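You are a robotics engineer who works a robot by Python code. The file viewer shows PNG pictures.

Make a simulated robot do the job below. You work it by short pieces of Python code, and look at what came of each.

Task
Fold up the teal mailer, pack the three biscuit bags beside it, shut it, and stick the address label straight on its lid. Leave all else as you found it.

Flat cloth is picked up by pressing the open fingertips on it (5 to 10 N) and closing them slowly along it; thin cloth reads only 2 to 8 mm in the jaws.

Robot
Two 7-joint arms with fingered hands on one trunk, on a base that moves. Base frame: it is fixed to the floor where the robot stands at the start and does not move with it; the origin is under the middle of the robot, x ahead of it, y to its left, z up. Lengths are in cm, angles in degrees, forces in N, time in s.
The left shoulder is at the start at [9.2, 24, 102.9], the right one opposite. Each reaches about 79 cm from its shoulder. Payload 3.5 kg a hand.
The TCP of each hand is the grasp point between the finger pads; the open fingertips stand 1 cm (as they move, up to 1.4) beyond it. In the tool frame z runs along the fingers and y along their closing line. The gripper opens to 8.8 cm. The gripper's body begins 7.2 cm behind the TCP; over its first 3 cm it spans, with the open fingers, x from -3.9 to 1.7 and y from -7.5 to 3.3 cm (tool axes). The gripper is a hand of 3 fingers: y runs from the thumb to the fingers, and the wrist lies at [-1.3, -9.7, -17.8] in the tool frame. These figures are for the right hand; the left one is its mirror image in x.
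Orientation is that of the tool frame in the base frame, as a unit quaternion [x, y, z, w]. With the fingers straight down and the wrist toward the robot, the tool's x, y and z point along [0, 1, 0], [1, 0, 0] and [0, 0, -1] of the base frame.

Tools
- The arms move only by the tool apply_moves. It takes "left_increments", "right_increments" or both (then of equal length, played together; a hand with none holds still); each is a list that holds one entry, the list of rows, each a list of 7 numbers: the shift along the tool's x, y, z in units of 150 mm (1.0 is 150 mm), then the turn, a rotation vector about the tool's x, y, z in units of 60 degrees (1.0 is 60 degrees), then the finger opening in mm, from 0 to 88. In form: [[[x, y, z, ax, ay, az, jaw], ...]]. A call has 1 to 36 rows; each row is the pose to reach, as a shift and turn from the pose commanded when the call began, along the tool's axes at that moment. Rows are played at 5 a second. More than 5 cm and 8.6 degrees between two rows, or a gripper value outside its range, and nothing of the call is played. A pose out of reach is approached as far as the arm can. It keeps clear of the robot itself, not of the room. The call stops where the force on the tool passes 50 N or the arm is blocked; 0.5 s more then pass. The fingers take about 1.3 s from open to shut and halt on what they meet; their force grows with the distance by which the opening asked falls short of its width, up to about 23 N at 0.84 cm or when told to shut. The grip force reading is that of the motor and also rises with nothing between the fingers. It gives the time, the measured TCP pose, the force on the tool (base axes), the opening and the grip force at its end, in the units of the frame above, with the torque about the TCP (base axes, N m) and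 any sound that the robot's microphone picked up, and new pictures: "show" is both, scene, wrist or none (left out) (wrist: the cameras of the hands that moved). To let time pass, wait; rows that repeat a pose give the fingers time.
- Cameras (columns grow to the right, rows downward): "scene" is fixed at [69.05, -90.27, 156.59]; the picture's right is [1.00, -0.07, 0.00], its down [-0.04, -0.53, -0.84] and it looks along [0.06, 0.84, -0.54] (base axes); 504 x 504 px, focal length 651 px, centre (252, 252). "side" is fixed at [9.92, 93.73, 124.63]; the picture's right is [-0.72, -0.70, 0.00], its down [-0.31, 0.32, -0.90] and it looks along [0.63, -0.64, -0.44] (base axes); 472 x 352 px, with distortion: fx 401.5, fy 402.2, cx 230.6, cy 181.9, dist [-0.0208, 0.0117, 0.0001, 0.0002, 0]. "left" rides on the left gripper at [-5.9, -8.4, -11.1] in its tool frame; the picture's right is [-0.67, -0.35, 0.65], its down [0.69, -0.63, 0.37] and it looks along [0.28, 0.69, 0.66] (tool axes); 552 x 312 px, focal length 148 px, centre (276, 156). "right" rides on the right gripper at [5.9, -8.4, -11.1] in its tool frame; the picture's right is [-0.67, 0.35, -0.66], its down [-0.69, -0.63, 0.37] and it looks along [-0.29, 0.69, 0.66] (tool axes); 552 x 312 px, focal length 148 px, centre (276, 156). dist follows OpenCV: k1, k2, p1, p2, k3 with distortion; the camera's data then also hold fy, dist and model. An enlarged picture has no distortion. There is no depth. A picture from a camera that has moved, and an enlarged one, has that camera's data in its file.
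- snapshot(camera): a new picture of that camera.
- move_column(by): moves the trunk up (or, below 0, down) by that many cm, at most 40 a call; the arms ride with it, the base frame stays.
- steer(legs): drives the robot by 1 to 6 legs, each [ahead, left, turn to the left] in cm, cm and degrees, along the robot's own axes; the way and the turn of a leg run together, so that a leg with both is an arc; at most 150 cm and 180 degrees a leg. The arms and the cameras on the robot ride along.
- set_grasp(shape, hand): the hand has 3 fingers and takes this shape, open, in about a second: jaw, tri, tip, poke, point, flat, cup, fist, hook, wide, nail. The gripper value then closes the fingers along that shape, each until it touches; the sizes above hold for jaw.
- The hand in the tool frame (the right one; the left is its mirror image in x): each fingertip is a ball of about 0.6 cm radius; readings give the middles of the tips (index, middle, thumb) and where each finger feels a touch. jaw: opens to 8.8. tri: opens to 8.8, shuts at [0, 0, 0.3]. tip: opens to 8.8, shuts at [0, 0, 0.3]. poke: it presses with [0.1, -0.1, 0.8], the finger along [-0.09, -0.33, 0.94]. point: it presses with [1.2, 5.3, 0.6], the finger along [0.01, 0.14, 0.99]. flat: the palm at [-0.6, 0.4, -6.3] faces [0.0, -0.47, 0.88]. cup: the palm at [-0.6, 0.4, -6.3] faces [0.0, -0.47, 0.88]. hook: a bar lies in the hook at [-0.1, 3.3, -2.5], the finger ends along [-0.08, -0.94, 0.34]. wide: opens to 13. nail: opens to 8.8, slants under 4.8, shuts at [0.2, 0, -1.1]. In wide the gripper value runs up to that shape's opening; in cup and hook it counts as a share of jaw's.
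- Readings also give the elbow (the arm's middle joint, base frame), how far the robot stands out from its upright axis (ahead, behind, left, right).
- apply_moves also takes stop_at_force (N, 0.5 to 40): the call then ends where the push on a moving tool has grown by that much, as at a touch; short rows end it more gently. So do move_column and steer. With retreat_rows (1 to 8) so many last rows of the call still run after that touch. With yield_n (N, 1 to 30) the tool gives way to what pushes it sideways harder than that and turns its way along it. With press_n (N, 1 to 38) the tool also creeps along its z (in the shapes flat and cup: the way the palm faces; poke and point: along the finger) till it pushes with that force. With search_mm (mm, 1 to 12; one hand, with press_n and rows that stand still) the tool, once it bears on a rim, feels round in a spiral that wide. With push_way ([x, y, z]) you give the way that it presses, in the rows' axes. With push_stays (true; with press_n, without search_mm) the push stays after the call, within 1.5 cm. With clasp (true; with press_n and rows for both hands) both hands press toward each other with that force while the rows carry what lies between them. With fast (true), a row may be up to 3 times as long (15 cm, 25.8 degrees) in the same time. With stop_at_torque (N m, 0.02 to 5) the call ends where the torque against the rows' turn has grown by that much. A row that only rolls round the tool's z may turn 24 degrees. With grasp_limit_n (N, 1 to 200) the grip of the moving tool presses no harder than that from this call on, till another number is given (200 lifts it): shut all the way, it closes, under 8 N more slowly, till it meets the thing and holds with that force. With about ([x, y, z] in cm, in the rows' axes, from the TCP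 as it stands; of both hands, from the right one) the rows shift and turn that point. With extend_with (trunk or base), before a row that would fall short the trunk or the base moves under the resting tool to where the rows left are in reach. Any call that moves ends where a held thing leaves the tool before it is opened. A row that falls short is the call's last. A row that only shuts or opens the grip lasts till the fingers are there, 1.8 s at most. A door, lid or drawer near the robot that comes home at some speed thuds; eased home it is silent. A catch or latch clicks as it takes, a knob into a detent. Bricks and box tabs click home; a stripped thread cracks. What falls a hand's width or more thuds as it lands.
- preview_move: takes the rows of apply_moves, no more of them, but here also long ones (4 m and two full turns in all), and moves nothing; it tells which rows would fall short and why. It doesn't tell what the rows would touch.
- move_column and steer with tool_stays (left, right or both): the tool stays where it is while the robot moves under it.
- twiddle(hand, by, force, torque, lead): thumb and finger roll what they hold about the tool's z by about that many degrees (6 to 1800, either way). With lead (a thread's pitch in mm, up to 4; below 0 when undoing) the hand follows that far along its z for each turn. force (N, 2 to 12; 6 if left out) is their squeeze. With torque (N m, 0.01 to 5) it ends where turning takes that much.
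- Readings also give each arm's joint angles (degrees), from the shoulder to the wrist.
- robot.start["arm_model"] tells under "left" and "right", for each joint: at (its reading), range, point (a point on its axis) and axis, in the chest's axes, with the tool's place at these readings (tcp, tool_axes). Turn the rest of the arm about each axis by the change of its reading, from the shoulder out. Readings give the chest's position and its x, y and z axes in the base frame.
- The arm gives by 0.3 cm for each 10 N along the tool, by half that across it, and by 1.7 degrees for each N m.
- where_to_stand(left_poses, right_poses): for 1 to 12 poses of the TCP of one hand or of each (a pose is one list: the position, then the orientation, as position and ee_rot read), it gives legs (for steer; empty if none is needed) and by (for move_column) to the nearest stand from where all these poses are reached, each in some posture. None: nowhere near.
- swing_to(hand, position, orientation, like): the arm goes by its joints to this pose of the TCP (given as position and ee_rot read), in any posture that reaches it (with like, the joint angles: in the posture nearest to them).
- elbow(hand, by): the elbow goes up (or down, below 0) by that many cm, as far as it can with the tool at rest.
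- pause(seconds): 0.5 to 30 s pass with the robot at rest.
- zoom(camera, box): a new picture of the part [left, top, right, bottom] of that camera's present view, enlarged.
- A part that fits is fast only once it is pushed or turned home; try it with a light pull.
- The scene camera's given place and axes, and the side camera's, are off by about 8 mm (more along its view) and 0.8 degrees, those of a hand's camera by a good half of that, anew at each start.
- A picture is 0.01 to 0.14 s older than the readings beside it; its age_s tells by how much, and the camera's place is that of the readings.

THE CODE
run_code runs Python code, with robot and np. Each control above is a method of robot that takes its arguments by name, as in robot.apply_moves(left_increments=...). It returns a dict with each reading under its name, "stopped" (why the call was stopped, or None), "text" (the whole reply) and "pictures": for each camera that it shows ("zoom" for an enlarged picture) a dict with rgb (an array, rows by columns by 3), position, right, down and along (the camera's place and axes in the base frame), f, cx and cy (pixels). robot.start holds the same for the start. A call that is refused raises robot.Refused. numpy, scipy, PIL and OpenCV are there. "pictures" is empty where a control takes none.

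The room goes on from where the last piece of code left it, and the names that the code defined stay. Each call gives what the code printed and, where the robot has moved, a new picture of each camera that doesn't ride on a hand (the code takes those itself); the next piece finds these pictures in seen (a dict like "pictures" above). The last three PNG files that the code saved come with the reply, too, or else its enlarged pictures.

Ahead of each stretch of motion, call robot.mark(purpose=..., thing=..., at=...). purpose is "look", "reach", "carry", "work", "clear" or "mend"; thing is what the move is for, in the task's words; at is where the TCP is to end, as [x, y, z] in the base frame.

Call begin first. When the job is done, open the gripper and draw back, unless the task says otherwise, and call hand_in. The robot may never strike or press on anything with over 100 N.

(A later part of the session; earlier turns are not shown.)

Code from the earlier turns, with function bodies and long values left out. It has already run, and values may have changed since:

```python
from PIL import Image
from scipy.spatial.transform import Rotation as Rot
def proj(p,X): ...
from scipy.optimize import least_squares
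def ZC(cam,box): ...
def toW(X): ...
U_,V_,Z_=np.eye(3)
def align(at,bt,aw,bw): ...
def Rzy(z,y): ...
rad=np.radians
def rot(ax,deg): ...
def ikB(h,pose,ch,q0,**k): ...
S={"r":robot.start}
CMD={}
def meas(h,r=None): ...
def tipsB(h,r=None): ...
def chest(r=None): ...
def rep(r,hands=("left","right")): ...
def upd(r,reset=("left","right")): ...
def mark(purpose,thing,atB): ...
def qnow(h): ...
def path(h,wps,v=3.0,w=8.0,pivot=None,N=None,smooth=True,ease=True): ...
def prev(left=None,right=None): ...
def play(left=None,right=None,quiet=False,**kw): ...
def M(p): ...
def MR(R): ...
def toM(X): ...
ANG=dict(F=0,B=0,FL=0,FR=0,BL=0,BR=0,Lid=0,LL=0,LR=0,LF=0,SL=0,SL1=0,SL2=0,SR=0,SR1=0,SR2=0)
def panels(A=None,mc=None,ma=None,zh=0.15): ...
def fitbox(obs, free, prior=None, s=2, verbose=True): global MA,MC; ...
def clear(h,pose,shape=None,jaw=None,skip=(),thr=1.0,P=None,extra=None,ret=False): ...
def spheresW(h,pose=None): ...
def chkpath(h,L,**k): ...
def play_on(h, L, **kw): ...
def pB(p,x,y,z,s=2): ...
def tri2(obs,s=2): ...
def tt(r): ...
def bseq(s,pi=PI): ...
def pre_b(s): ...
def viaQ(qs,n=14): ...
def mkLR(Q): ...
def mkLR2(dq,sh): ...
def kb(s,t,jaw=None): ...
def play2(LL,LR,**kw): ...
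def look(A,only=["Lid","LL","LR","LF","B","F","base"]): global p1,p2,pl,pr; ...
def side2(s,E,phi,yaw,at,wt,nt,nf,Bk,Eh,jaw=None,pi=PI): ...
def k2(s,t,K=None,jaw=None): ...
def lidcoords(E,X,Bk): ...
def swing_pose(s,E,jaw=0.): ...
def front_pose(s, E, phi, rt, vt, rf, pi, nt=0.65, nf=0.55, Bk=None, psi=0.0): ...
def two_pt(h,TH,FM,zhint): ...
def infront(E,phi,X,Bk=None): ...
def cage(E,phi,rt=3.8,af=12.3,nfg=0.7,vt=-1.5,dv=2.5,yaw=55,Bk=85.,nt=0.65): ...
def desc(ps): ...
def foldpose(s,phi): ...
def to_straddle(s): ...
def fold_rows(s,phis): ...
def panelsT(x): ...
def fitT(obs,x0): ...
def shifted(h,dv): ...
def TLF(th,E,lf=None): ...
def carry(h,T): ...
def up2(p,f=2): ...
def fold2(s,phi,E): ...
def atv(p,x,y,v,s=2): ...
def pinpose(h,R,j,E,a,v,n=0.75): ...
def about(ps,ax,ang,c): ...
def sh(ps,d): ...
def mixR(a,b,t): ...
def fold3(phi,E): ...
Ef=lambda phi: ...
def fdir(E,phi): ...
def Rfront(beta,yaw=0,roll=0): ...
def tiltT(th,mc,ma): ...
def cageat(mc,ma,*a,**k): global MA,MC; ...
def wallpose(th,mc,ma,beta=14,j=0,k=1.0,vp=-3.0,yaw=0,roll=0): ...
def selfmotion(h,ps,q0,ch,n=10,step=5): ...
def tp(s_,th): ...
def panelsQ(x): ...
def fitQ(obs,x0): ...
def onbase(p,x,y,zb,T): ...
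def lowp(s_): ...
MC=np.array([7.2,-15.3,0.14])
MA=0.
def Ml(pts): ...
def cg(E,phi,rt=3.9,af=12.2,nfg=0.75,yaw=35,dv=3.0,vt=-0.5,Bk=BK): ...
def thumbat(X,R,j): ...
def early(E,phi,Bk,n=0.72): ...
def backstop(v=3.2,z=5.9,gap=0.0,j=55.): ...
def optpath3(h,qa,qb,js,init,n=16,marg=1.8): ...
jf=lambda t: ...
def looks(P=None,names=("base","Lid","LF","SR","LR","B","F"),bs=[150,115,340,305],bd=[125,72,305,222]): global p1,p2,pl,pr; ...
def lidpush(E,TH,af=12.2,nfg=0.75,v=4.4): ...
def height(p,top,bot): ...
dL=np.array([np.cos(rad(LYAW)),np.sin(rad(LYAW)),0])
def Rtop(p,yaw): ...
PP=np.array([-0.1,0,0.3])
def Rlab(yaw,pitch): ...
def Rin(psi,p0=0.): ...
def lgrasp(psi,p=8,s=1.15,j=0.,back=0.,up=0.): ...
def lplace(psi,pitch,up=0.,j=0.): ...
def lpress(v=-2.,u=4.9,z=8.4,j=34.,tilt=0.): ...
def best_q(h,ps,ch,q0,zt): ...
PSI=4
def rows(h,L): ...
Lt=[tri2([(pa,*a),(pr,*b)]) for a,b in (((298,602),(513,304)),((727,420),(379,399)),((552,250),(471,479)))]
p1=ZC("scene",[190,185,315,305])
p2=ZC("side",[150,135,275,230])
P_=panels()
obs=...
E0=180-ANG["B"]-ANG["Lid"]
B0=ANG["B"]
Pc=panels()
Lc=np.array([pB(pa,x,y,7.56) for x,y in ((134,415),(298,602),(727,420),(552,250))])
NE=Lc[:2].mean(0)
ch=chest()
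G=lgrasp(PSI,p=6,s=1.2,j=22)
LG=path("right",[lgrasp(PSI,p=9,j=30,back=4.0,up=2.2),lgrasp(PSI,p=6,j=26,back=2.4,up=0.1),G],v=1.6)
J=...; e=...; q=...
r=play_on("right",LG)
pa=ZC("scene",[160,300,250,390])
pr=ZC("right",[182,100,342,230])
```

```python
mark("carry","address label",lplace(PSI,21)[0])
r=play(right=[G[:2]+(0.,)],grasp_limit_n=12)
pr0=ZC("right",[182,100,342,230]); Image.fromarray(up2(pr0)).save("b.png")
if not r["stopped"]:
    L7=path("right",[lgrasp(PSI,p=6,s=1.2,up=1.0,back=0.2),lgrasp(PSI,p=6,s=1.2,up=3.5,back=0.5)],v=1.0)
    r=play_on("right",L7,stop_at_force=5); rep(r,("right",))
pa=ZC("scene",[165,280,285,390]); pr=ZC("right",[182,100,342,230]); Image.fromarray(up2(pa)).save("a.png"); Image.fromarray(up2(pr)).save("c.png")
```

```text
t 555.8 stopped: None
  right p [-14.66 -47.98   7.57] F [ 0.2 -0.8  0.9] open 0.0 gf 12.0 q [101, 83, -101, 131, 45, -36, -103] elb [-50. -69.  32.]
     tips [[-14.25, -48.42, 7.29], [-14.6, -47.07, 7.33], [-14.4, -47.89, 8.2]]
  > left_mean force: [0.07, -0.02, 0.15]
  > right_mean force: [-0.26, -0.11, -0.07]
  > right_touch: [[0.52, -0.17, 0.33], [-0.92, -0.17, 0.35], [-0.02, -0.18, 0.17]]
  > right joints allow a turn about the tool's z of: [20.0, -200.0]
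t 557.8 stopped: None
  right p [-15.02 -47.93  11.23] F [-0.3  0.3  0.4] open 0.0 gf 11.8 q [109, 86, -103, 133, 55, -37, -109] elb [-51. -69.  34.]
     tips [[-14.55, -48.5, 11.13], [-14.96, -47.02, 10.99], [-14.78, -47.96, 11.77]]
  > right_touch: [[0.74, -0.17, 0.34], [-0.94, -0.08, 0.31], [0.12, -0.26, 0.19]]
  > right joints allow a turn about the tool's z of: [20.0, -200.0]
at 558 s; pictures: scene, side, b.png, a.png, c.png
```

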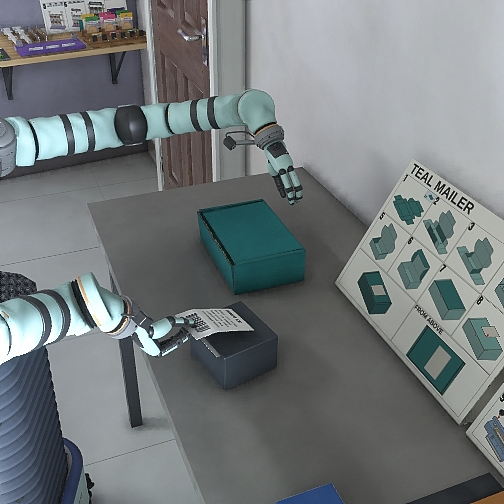

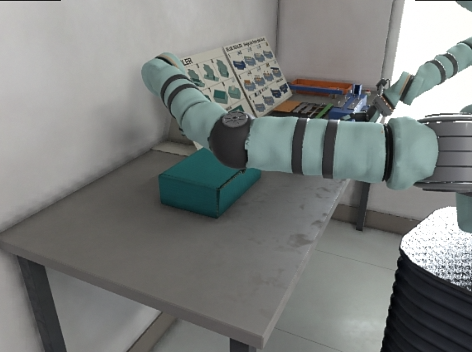

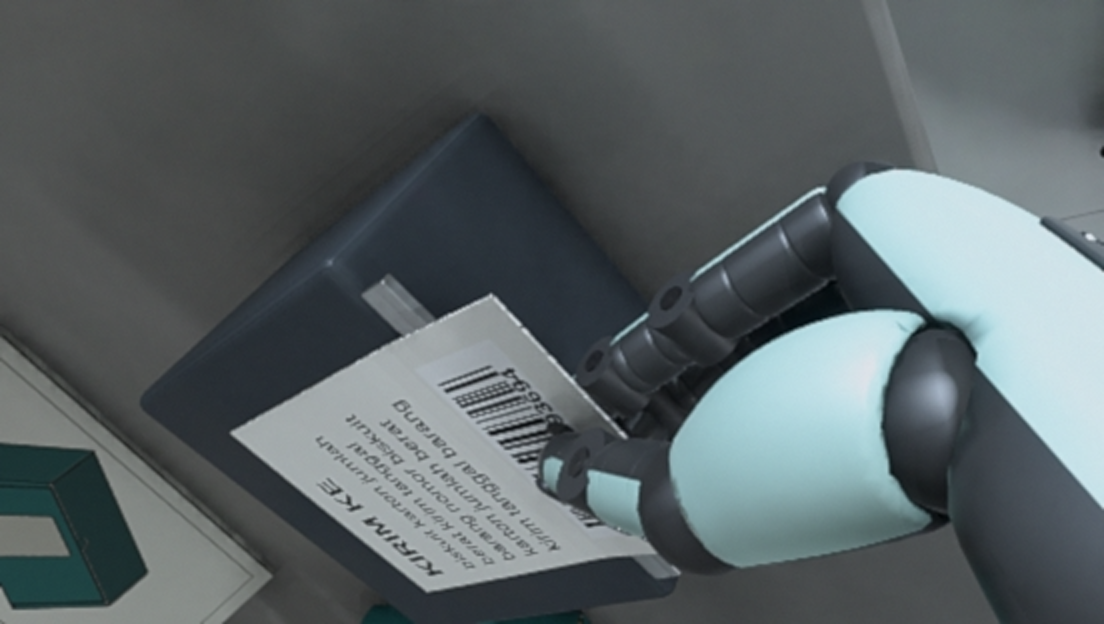

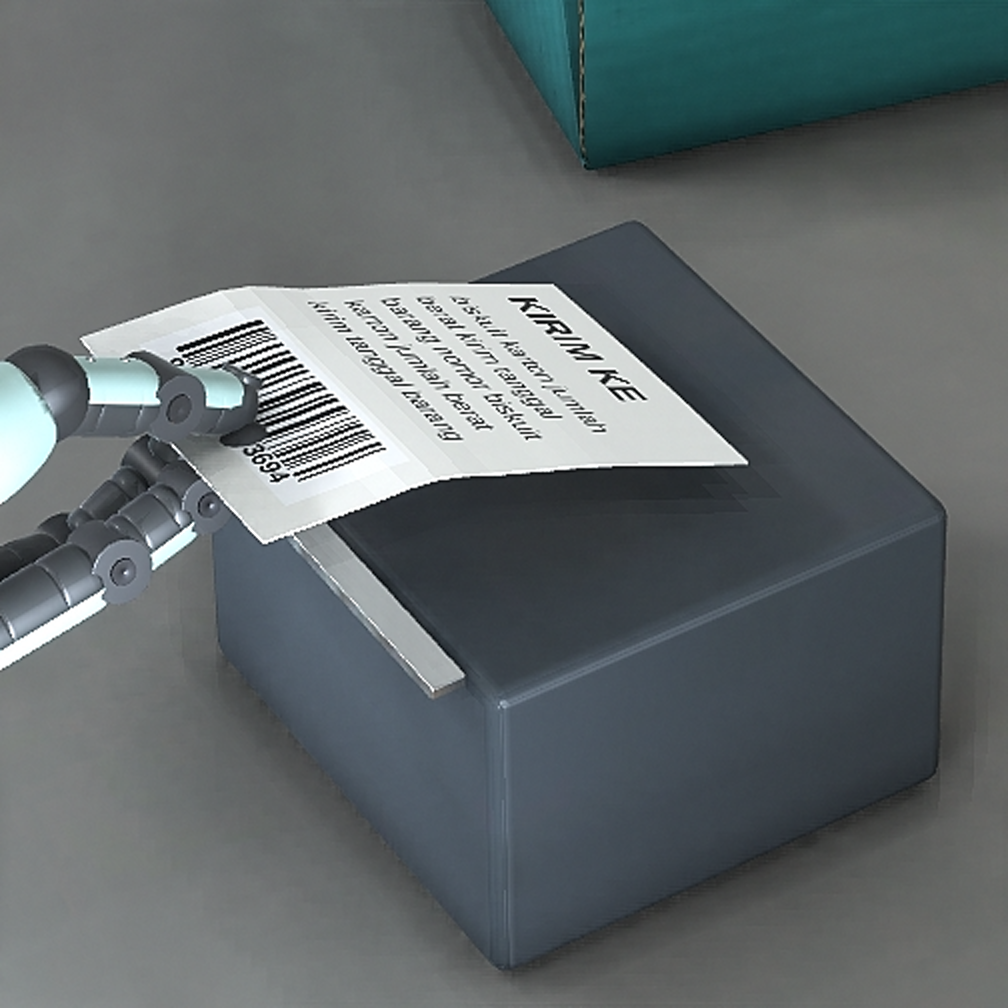

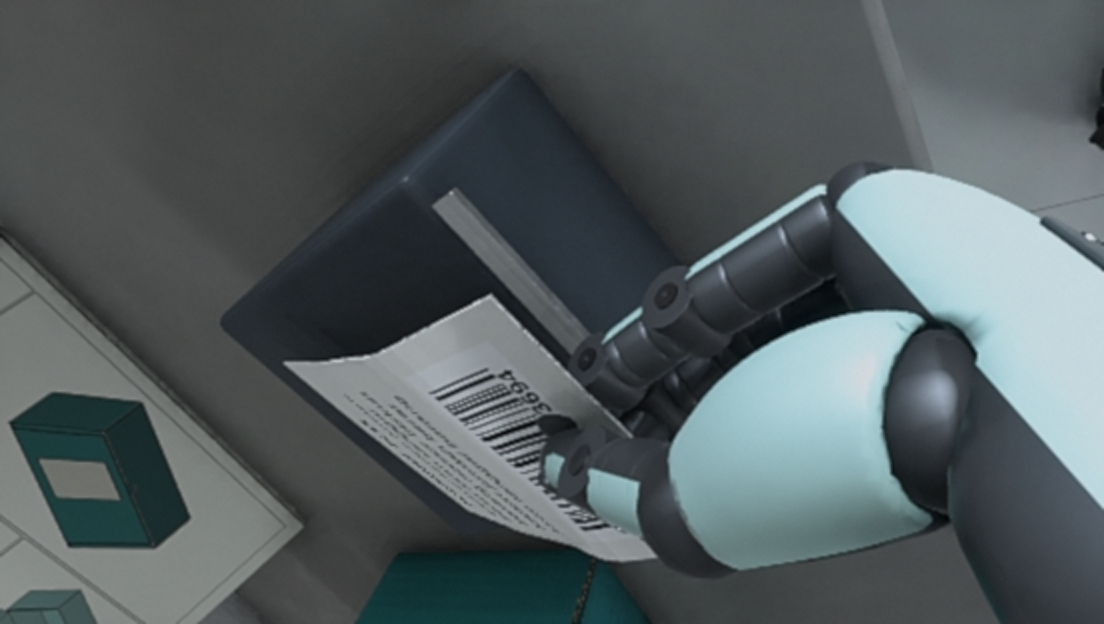

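```python
pts=[tri2([(pa,*a),(pr,*b)]) for a,b in (((261,544),(492,295)),((435,481),(378,350)),((748,463),(284,361)))]
for X,e in pts: print(X.round(2),e)
# chain model: near-edge centre, yaw, roll, three pitches
def chain(x,Lg=11.4,W=7.6):
    c=np.array(x[:3]); R=rot(Z_,x[3])*rot(U_,x[4]); o=[c]
    for a in x[5:8]: o.append(o[-1]+R.apply([np.cos(rad(a)),0,-np.sin(rad(a))])*Lg/3)
    o=np.array(o); w=R.apply(V_)*W/2; return o+w,o-w
def fitlab(obs,x0,wprior=0.002):
    def res(x):
        Lf,Rt=chain(x); out=[]
        for p,px,py,side,i in obs:
            X=toW((Lf if side=="L" else Rt)[i]); out+=list((proj(p,X)-[px/2,py/2])*((X-p["position"])@p["along"])/p["f"])
        return np.r_[out,(x-x0)*wprior]
    so=least_squares(res,x0); print(so.x.round(2),np.hypot(*so.fun[:2*len(obs)].reshape(-1,2).T).round(2)); return so.x
obs=[(pa,261,544,"R",0),(pa,435,481,"R",1),(pa,748,463,"R",3),(pa,553,284,"L",3),(pa,245,287,"L",1),(pa,81,335,"L",0),(pr,492,295,"R",0),(pr,378,350,"R",1),(pr,284,361,"R",3)]
XL=fitlab(obs,np.array([-15.8,-48.1,11.5,13,0,3,20,25.])); print([a.round(1).tolist() for a in chain(XL)])
```

```text
[-15.18 -51.77  11.64] [0.03, 0.03]
[-11.49 -51.    11.47] [0.01, 0.01]
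[ -4.55 -49.71   8.97] [0.01, 0.01]
[-16.01 -48.1   11.62  11.79  -1.97   3.6   15.01  25.25] [0.09 0.02 0.04 0.09 0.07 0.1  0.02 0.04 0.05]
[[[-16.8, -44.4, 11.5], [-13.1, -43.6, 11.3], [-9.5, -42.9, 10.3], [-6.1, -42.2, 8.7]], [[-15.2, -51.8, 11.8], [-11.5, -51.0, 11.5], [-7.9, -50.3, 10.5], [-4.5, -49.7, 8.9]]]
at 558 s; pictures: none, as the robot has not moved
```

```python
def grab_rel(XL):
    global REL
    Rl=rot(Z_,XL[3])*rot(U_,XL[4])*rot(V_,XL[5]); pin=np.array(XL[:3])+Rl.apply([1.2,0,0]); p,R=meas("right")
    REL=(Rl.inv().apply(p-pin),Rl.inv()*R)
grab_rel(XL); UF=5.95; VL=-2.0
ztop=lambda u: 7.55-(7.71-u)*0.0248
def lpose(p1_,hor,h,j=0.):
    Rl=MR(rot(V_,p1_)); pin=M([UF-hor,VL,ztop(UF-hor)+h]); return (pin+Rl.apply(REL[0]),Rl*REL[1],j)
HOV=lpose(12,9.2,5.6)
for nm_,ps in (("hover",HOV),("touch",lpose(13,9.15,4.3)),("mid",lpose(21,9.55,3.5)),("low",lpose(30,9.6,2.9)),("open",lpose(30,9.6,2.9,12))):
    print(nm_,ps[0].round(1),clear("right",ps,P=Pc,thr=2.0,extra=spheresW("left")),clear("left",lpress(u=4.4,tilt=12),P={},thr=3,extra=spheresW("right",ps)))
cur=CMD["right"]
LC=path("right",[(cur[0]+[1.5,2.5,2.8],cur[1],0.),(HOV[0]+[-3.5,-12,2.2],mixR(cur[1],HOV[1],0.7),0.),(HOV[0]+[-0.4,-2.5,1.0],HOV[1],0.),HOV],v=2.4); print(len(LC)); chkpath("right",LC,P=Pc,thr=2.0,extra=spheresW("left"))
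q=qnow("right")
for i,ps in enumerate(LC):
    q,e,J=ikB("right",ps[:2],ch,q)
    if i%4==0 or i==len(LC)-1: print(np.round(q).astype(int),round(e,2),J[3].round())
txt=robot.preview_move(right_increments=[rows("right",LC)])["text"]; print(txt)
if "every row is in reach" in txt:
    mark("carry","address label",lpose(30,9.6,2.9)[0])
    r=play_on("right",LC); rep(r,("right",))
    pa=ZC("scene",[190,175,315,300]); pr=ZC("right",[182,100,342,230]); pl=ZC("left",[230,30,460,230])
    Image.fromarray(up2(pa)).save("a.png"); Image.fromarray(up2(pr)).save("c.png"); Image.fromarray(up2(pl)).save("b.png")
```

```text
hover [  3.8 -17.8  12.6] {} {}
touch [  3.8 -17.8  11.3] {'F': ('middle', 1.1), 'Lid': ('middle', 1.1), 'LF': ('middle', 1.2)} {}
mid [  3.4 -17.8  10.5] {'F': ('middle', 0.6), 'Lid': ('middle', 0.8), 'LF': ('middle', 0.8)} {}
low [  3.3 -17.8  10. ] {'F': ('middle', 0.5), 'Lid': ('middle', 0.9), 'LF': ('middle', 0.9)} {}
open [  3.3 -17.8  10. ] {'F': ('middle', 0.0), 'Lid': ('middle', 0.5), 'LF': ('middle', 0.5)} {}
17
   row 0 {'label': ('middle', 1.2)}
[ 110   85 -103  132   57  -38 -109] 0.02 [-51. -69.  35.]
[117  67 -99 124  67 -49 -97] 0.0 [-42. -65.  36.]
[121  48 -98 106  77 -53 -94] 0.0 [-35. -58.  37.]
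[123  29 -97  87  87 -58 -92] 0.0 [-30. -49.  36.]
[123  12 -96  70  92 -60 -92] 0.03 [-28. -40.  34.]
every row is in reach
right fingertips at the last pose, as now bent (base frame): [[74.6, 28.4, 90.5], [73.9, 29.8, 90.4], [74.4, 28.9, 91.2]]
t 562.3 stopped: None
  right p [  3.9  -18.12  12.6 ] F [0.3 0.  0.1] open 0.0 gf 11.9 q [124, 14, -97, 72, 91, -60, -91] elb [-29. -41.  35.]
     tips [[4.15, -18.5, 12.38], [4.05, -17.17, 12.4], [4.22, -18.14, 13.11]]
  > right_touch: [[0.38, -0.14, 0.26], [-0.95, -0.21, 0.26], [-0.02, -0.18, 0.18]]
  > right joints allow a turn about the tool's z of: [150.0, -10.0]
at 562 s; pictures: scene, side, a.png, c.png, b.png
```

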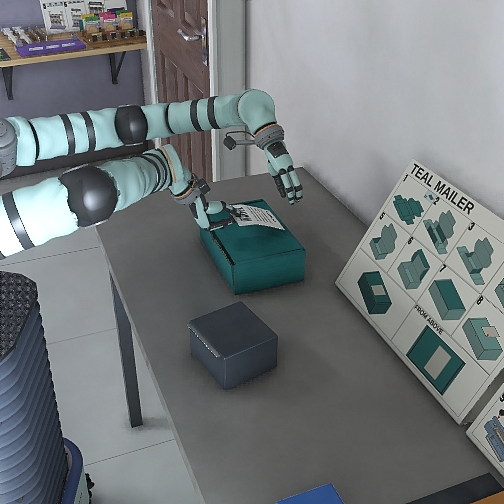

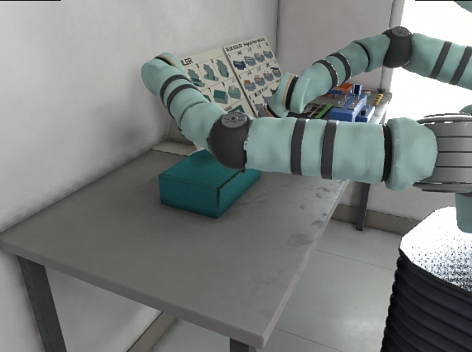

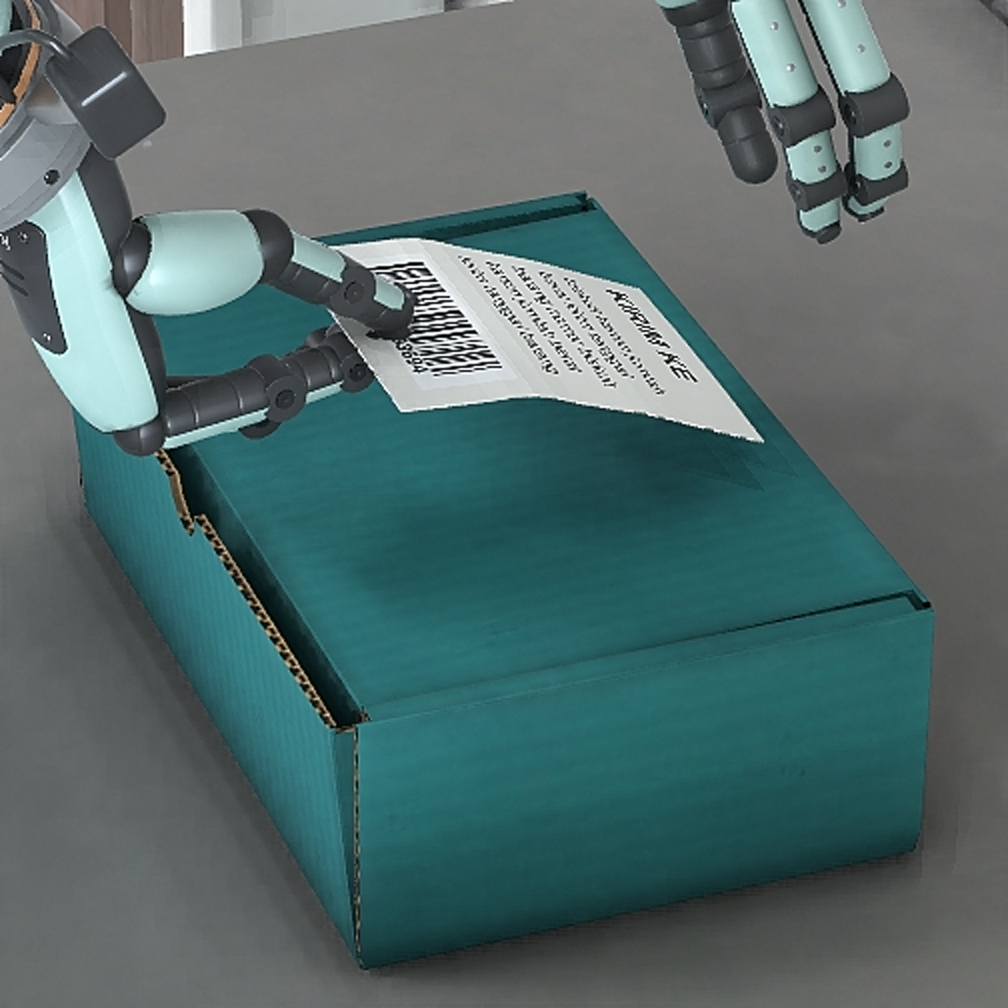

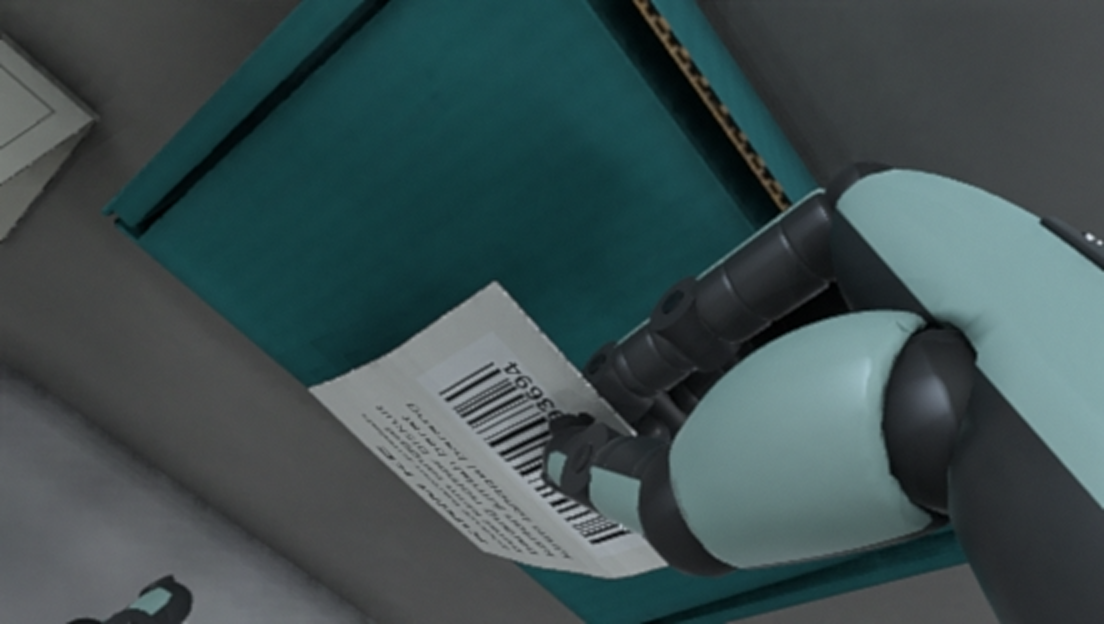

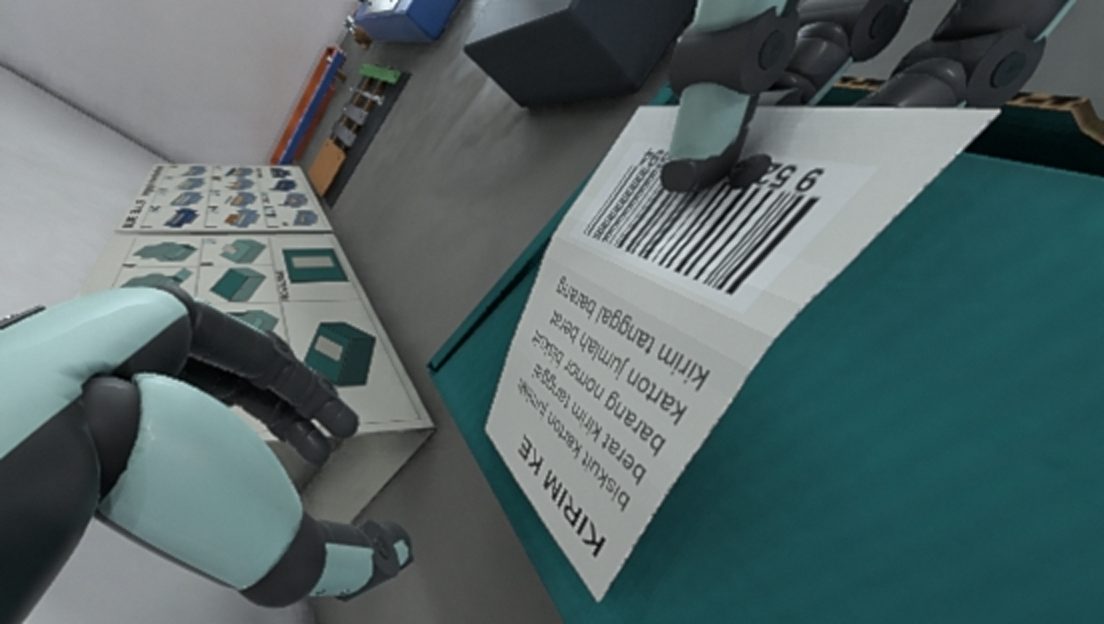

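```python
obs=[(pa,401,412,"R",0),(pa,533,396,"R",1),(pa,764,442,"R",3),(pa,638,287,"L",3),(pa,424,238,"L",1),
(pr,496,281,"R",0),(pr,385,355,"R",1),(pr,308,388,"R",3),(pr,485,551,"L",3),(pr,618,578,"L",1),
(pl,639,106,"R",0),(pl,1001,109,"L",0),(pl,485,429,"R",3),(pl,598,602,"L",3),(pl,556,229,"R",1),(pl,785,328,"L",1)]
XL=fitlab(obs,np.array([3,-18,13,0,0,12,22,32.])); Lf,Rt=chain(XL); print(toM(Lf).round(2).tolist(),toM(Rt).round(2).tolist())
for nm_,o in (("nearR",[(pa,401,412),(pr,496,281),(pl,639,106)]),("farR",[(pa,764,442),(pr,308,388),(pl,485,429)]),("farL",[(pa,638,287),(pr,485,551),(pl,598,602)]),("j1L",[(pa,424,238),(pr,618,578),(pl,785,328)]),("box back right",[(pa,931,610),(pr,103,210),(pl,428,366)])):
    X,e=tri2(o); print(nm_,toM(X).round(2),e)
```

```text
[  2.59 -18.12  13.1    4.1    5.85   6.91  22.21  28.63] [0.12 0.15 0.1  0.09 0.21 0.18 0.15 0.03 0.05 0.1  0.04 0.03 0.05 0.08
 0.15 0.21]
[[-4.94, 1.48, 13.49], [-1.18, 1.79, 13.04], [2.32, 2.19, 11.61], [5.63, 2.61, 9.8]] [[-4.4, -6.06, 12.72], [-0.65, -5.75, 12.26], [2.85, -5.35, 10.83], [6.17, -4.93, 9.02]]
nearR [-4.35 -6.03 12.7 ] [0.14, 0.14, 0.03]
farR [ 6.17 -4.92  9.01] [0.09, 0.04, 0.05]
farL [5.64 2.63 9.8 ] [0.09, 0.06, 0.06]
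j1L [-1.16  1.72 13.04] [0.16, 0.06, 0.2]
box back right [  7.72 -12.12   7.72] [0.05, 0.05, 0.02]
at 562 s; pictures: none, as the robot has not moved
```

```python
grab_rel(XL); upd(S["r"],("right",))
H2_=lpose(11,9.22,4.75)
L8=path("right",[H2_],v=0.8,w=3.5); print(len(L8)); r=play_on("right",L8); rep(r,("right",))
def labpics():
    global pa,pr,pl
    pa=ZC("scene",[190,175,315,300]); pr=ZC("right",[182,100,342,230]); pl=ZC("left",[230,30,460,230])
    Image.fromarray(up2(pa)).save("a.png"); Image.fromarray(up2(pr)).save("c.png"); Image.fromarray(up2(pl)).save("b.png")
labpics()
```

```text
4
t 563.6 stopped: None
  right p [  4.02 -17.73  11.7 ] F [ 0.3  1.1 -1.3] open 0.0 gf 11.7 q [125, 7, -97, 62, 100, -70, -93] elb [-29. -37.  34.]
     tips [[4.2, -18.65, 11.84], [4.21, -16.88, 11.18], [4.38, -17.74, 12.33]]
  > right_touch: [[0.83, -0.49, 0.23], [-1.02, 0.01, 0.35], [0.15, -0.29, 0.33]]
  > right joints allow a turn about the tool's z of: [150.0, 0.0]
at 564 s; pictures: scene, side, a.png, c.png, b.png
```

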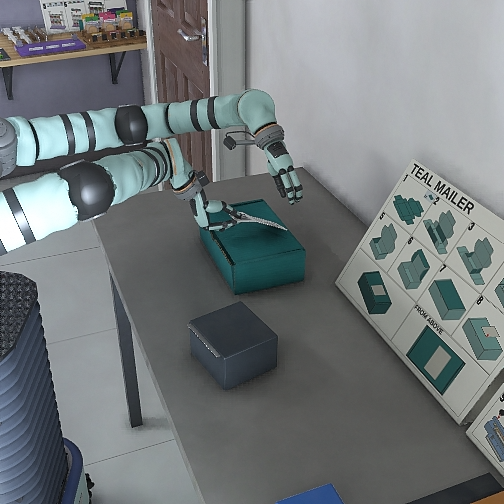

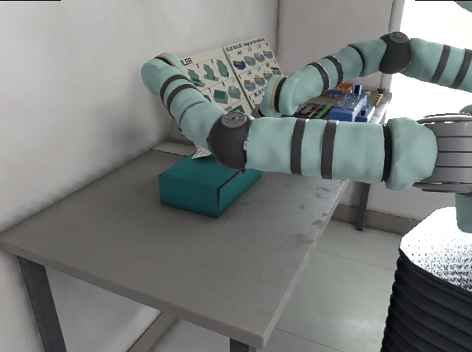

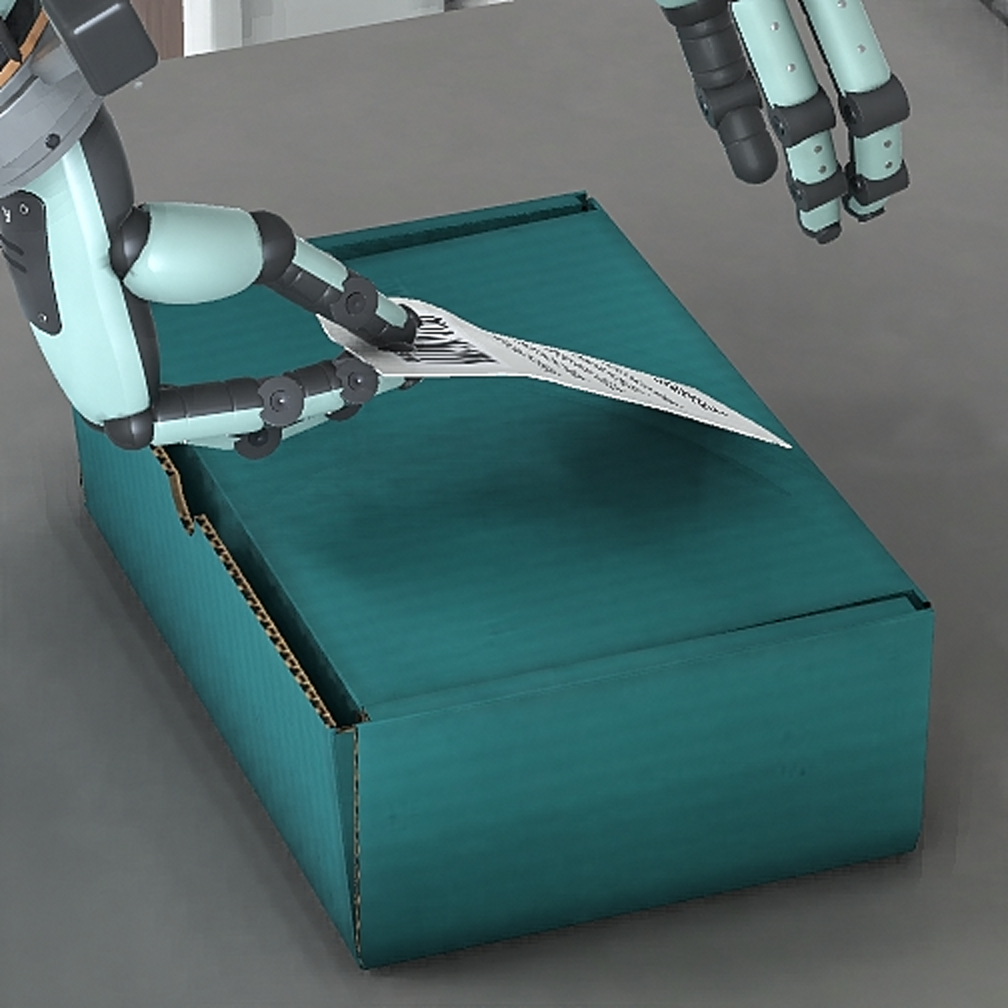

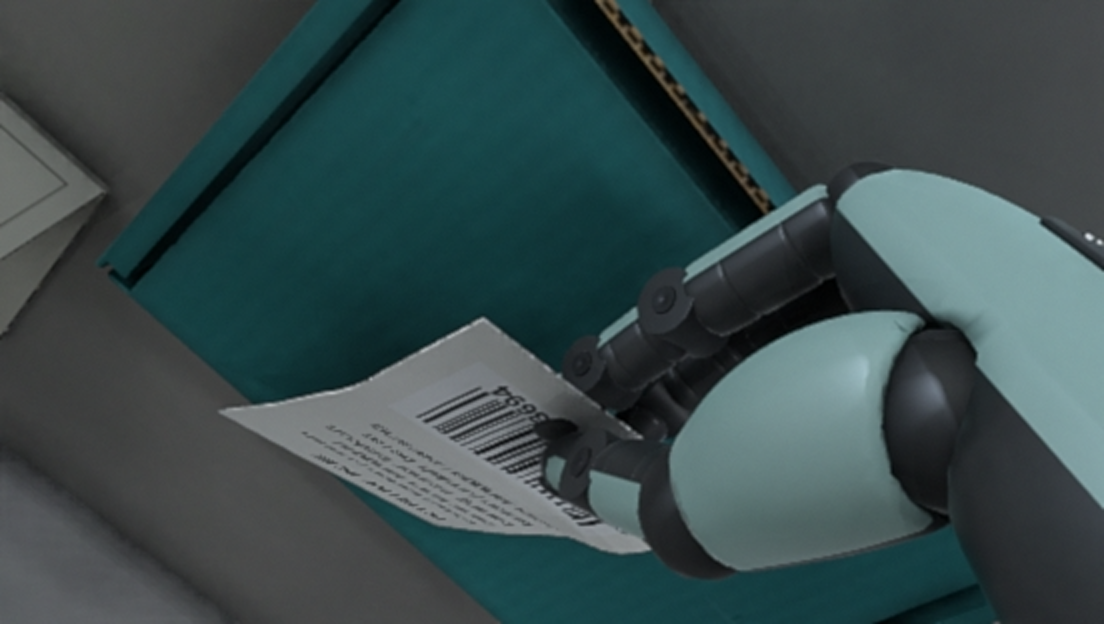

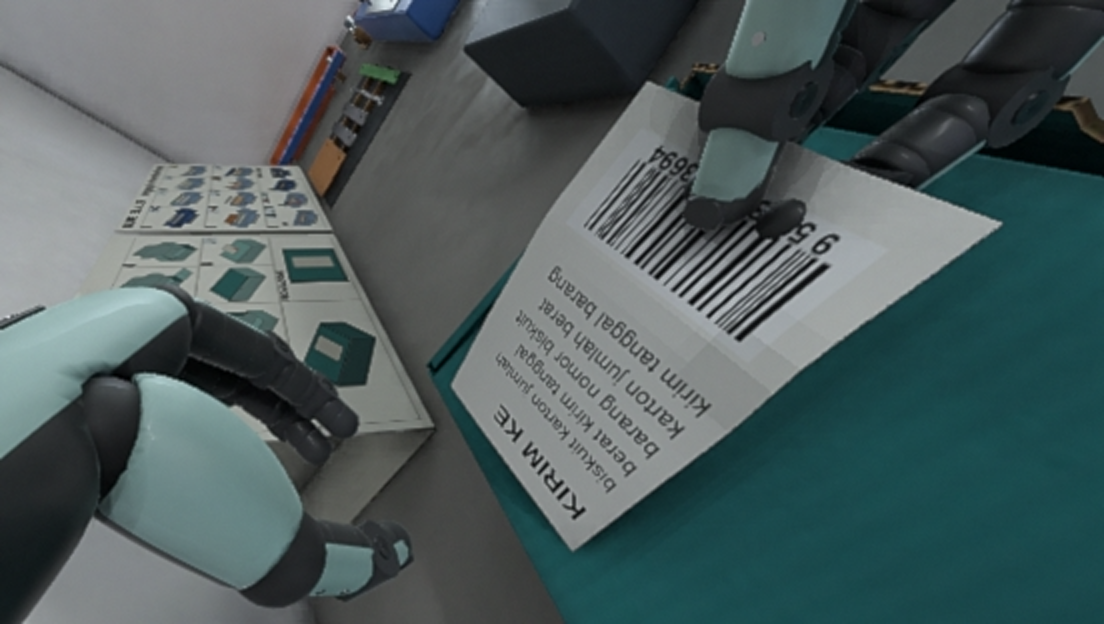

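```python
obs=[(pa,379,375,"R",0),(pa,522,375,"R",1),(pa,792,447,"R",3),(pa,692,388,"L",3),
(pr,483,318,"R",0),(pr,360,383,"R",1),(pr,218,411,"R",3),(pr,437,526,"L",3),
(pl,647,82,"R",0),(pl,1003,224,"L",0),(pl,451,386,"R",3),(pl,574,550,"L",3),(pl,546,215,"R",1)]
XL=fitlab(obs,np.array([3,-18,12,0,-15,12,22,32.])); Lf,Rt=chain(XL); print(toM(Lf).round(2).tolist(),toM(Rt).round(2).tolist())
print(S["r"]["right_fingertips"])
```

```text
[  2.76 -17.58  12.4   -2.39 -16.99  10.12  17.83  28.52] [0.18 0.14 0.08 0.09 0.17 0.23 0.15 0.03 0.09 0.19 0.1  0.1  0.09]
[[-4.34, 1.87, 11.29], [-0.61, 1.52, 10.65], [2.99, 1.03, 9.54], [6.3, 0.36, 7.8]] [[-4.65, -5.39, 13.51], [-0.92, -5.74, 12.87], [2.68, -6.24, 11.76], [5.99, -6.91, 10.02]]
[[0.93, -0.14, 0.13], [-0.87, 0.38, 0.35], [0.05, -0.71, 0.15]]
at 564 s; pictures: none, as the robot has not moved
```

```python
p,R=CMD["right"]; uu=MR(Rot.identity()).apply(U_); pin=p+R.apply(PP)
Lv=about((p,R,0.),rot(MR(Rot.identity()).apply(V_),11).apply(uu),5,pin)
L9=path("right",[sh(Lv,[0,0,0.4])],N=4)+[sh(Lv,[0,0,0.4])]*2
mark("mend","address label",L9[-1][0])
r=play_on("right",L9,grasp_limit_n=3); rep(r,("right",)); print(r["right_fingertips"]); labpics()
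```

```text
t 565.1 stopped: None
  right p [  4.12 -17.78  12.06] F [-0.6  0.5  0. ] open 0.0 gf 3.2 q [124, 9, -96, 64, 100, -66, -92] elb [-28. -38.  34.]
     tips [[4.22, -18.33, 11.62], [4.28, -16.87, 11.72], [4.48, -17.85, 12.69]]
  > left_mean force: [-0.06, 0.06, 0.11]
  > right_mean force: [-0.04, -0.08, -0.16]
  > right_touch: [[0.51, -0.09, 0.31], [-0.95, -0.03, 0.37], [0.04, -0.16, 0.37]]
  > right joints allow a turn about the tool's z of: [140.0, 0.0]
[[0.56, 0.37, 0.23], [-0.9, 0.3, 0.27], [0.05, -0.71, 0.15]]
at 565 s; pictures: scene, side, a.png, c.png, b.png
```

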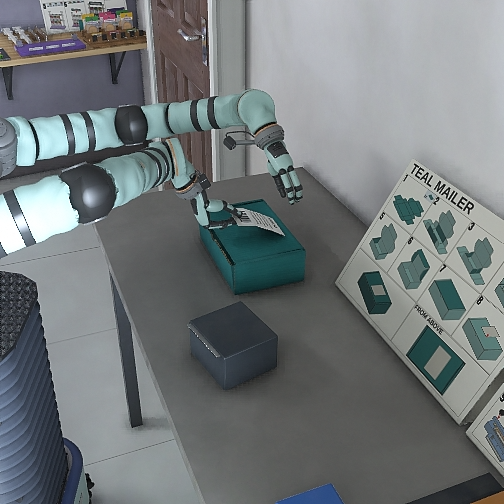

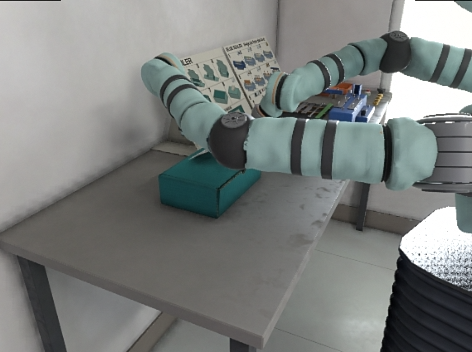

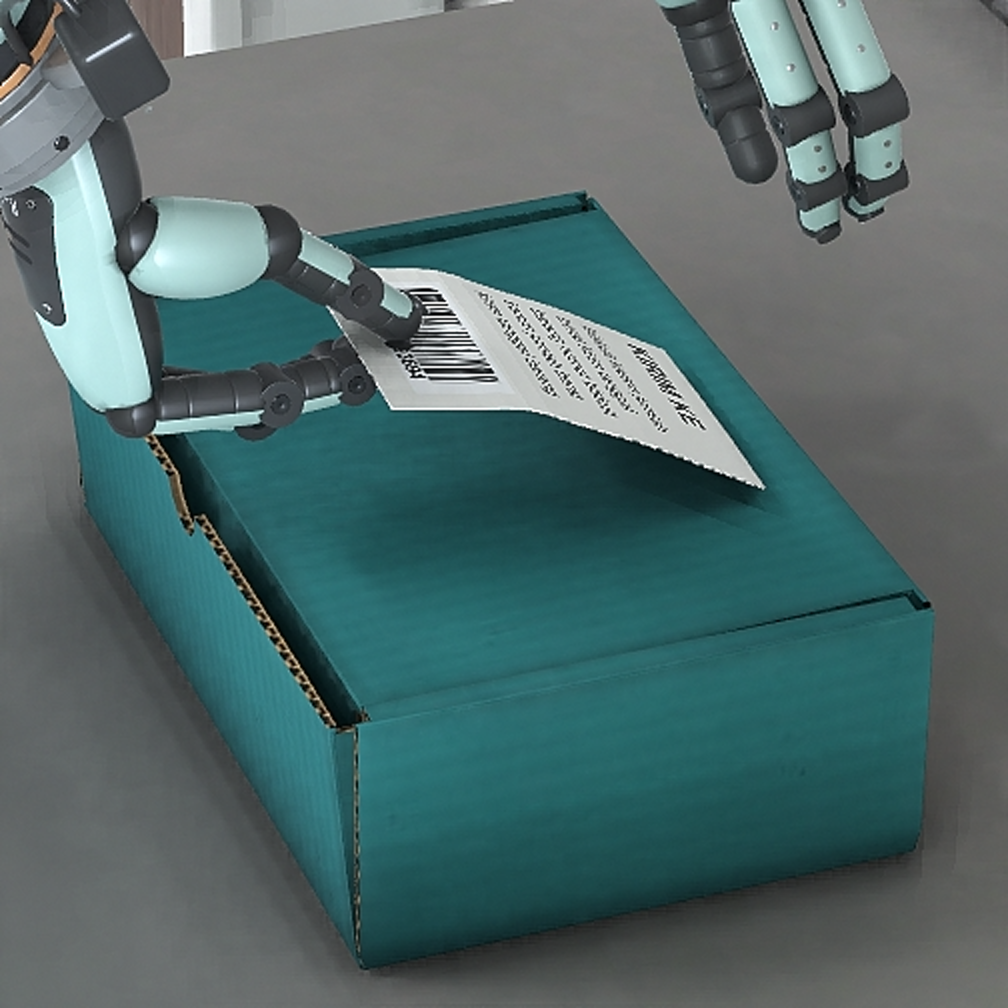

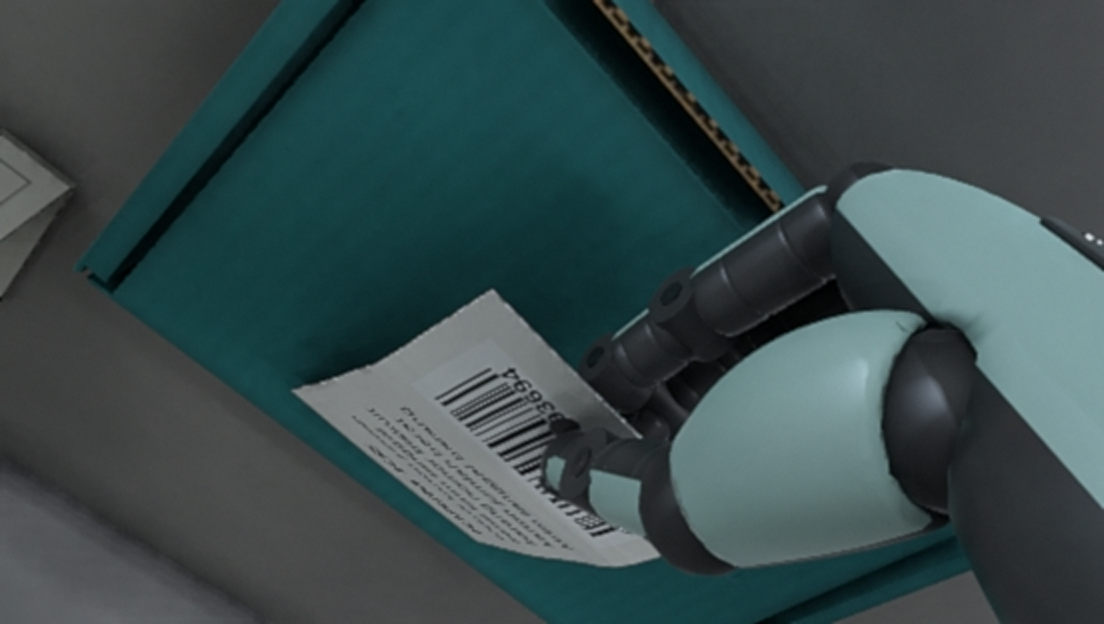

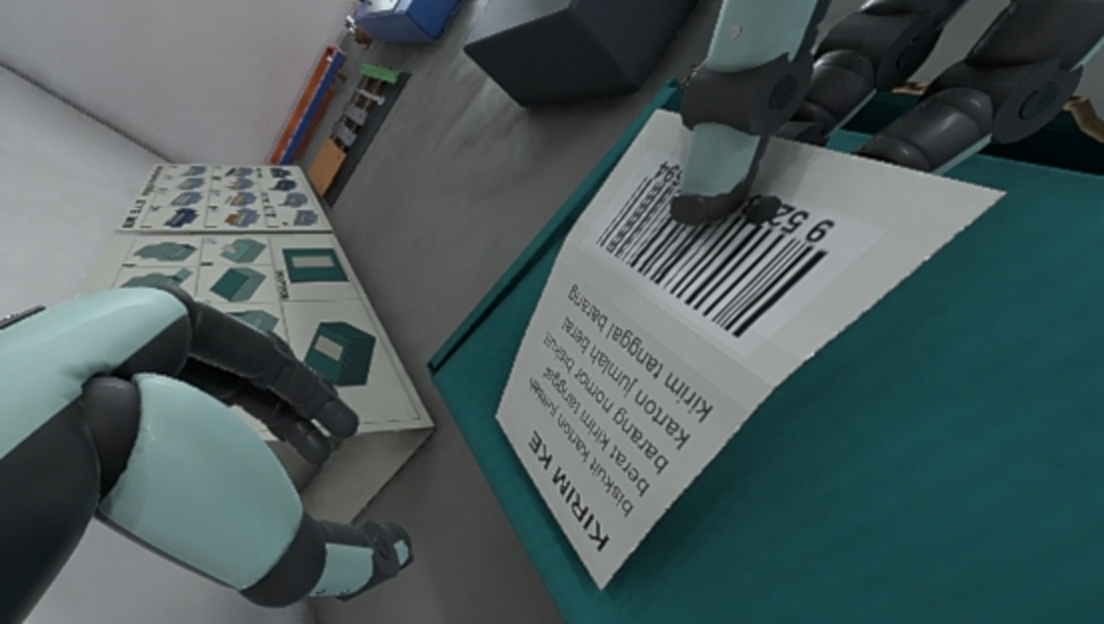

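```python
obs=[(pa,390,408,"R",0),(pa,532,409,"R",1),(pa,766,489,"R",3),(pa,666,348,"L",3),(pa,440,269,"L",1),
(pr,493,290,"R",0),(pr,375,361,"R",1),(pr,291,390,"R",3),(pr,475,541,"L",3),
(pl,657,108,"R",0),(pl,1007,192,"L",0),(pl,496,417,"R",3),(pl,601,590,"L",3),(pl,565,241,"R",1)]
XL=fitlab(obs,np.array([3,-18,12,0,-3,12,22,32.])); Lf,Rt=chain(XL); print(toM(Lf).round(2).tolist(),toM(Rt).round(2).tolist())
```

```text
[  2.92 -17.57  12.57  -1.51   0.68  11.11  24.62  33.71] [0.13 0.08 0.1  0.04 0.07 0.12 0.12 0.04 0.09 0.05 0.07 0.03 0.03 0.06]
[[-4.23, 2.05, 12.62], [-0.5, 1.96, 11.88], [2.95, 1.89, 10.3], [6.11, 1.83, 8.19]] [[-4.44, -5.54, 12.53], [-0.71, -5.63, 11.79], [2.75, -5.71, 10.21], [5.91, -5.77, 8.1]]
at 565 s; pictures: none, as the robot has not moved
```

```python
grab_rel(XL); upd(S["r"])
def lpress(u=4.6,dz=0.,v=-2.,j=32.,tilt=12.):
    T0=np.array([[-0.5,2.15,0.22],[0,-2.28,0.22]])+np.array([[0,1,0],[0,-1,0]])*(j-32)/20
    R=rot(V_,-tilt)*Rzy(np.array([0.0,-0.05,-1]),np.array([0.1,-0.98,0.05]))
    d=R.apply(T0[0]-T0[1]); R=MR(align(d,[0,0,1.],-V_,Z_)*R)
    return (M([u,v,ztop(u)+0.62+dz])-R.apply(T0).mean(0),R,j)
LP=lpress(dz=1.8); print(toM(LP[0]+LP[1].apply(np.array(S["r"]["left_fingertips"]))).round(2).tolist())
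LRl=path("right",[lpose(12,9.15,4.4),lpose(20,9.52,3.7),lpose(28,9.58,3.2)],v=0.45,w=3.2); print(len(LRl))
LLl=path("left",[sh(LP,[1.0,0,2.0]),LP],N=len(LRl))
for a,b in zip(LLl,LRl): 
    c=(clear("right",b,P=Pc,thr=0.8,extra=spheresW("left",a)),clear("left",a,P=Pc,thr=1.0))
    if c[0] or c[1]: print(c)
txt=robot.preview_move(left_increments=[rows("left",LLl)],right_increments=[rows("right",LRl)])["text"]; print(txt)
if "every row is in reach" in txt:
    mark("carry","address label",LRl[-1][0]); r=play2(LLl,LRl); print(r["right_fingertips"]); labpics()
```

```text
[[4.64, -4.32, 9.74], [6.0, -4.16, 10.03], [4.57, 0.28, 9.92]]
8
every row is in reach
left fingertips at the last pose, as now bent (base frame): [[82.4, 28.7, 87.8], [83.6, 29.3, 88.2], [81.0, 33.1, 88.0]]
right fingertips at the last pose, as now bent (base frame): [[73.9, 28.3, 87.8], [73.5, 29.6, 87.9], [74.3, 28.9, 88.7]]
t 567.8 stopped: None
  left p [ 12.01 -18.13  10.28] F [ 0.4 -0.4 -0.9] open 3.34 gf 0.0 q [85, 58, -51, 71, -106, 73, 119] elb [-13.  11.  24.]
     tips [[11.81, -20.37, 9.96], [13.14, -20.17, 10.2], [11.77, -15.82, 10.03]]
  right p [  3.58 -18.02  10.26] F [-0.2  0.4 -0.4] open 0.0 gf 2.7 q [121, 2, -88, 44, 120, -83, -110] elb [-28. -36.  31.]
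     tips [[3.58, -18.56, 9.81], [3.61, -17.1, 9.89], [4.12, -18.07, 10.75]]
  > right_touch: [[0.51, -0.08, 0.28], [-0.9, -0.06, 0.33], [0.02, -0.16, 0.29]]
  > left joints allow a turn about the tool's z of: [40.0, -30.0]
  > right joints allow a turn about the tool's z of: [80.0, 0.0]
[[0.56, 0.37, 0.23], [-0.9, 0.3, 0.27], [0.05, -0.71, 0.15]]
at 568 s; pictures: scene, side, a.png, c.png, b.png
```

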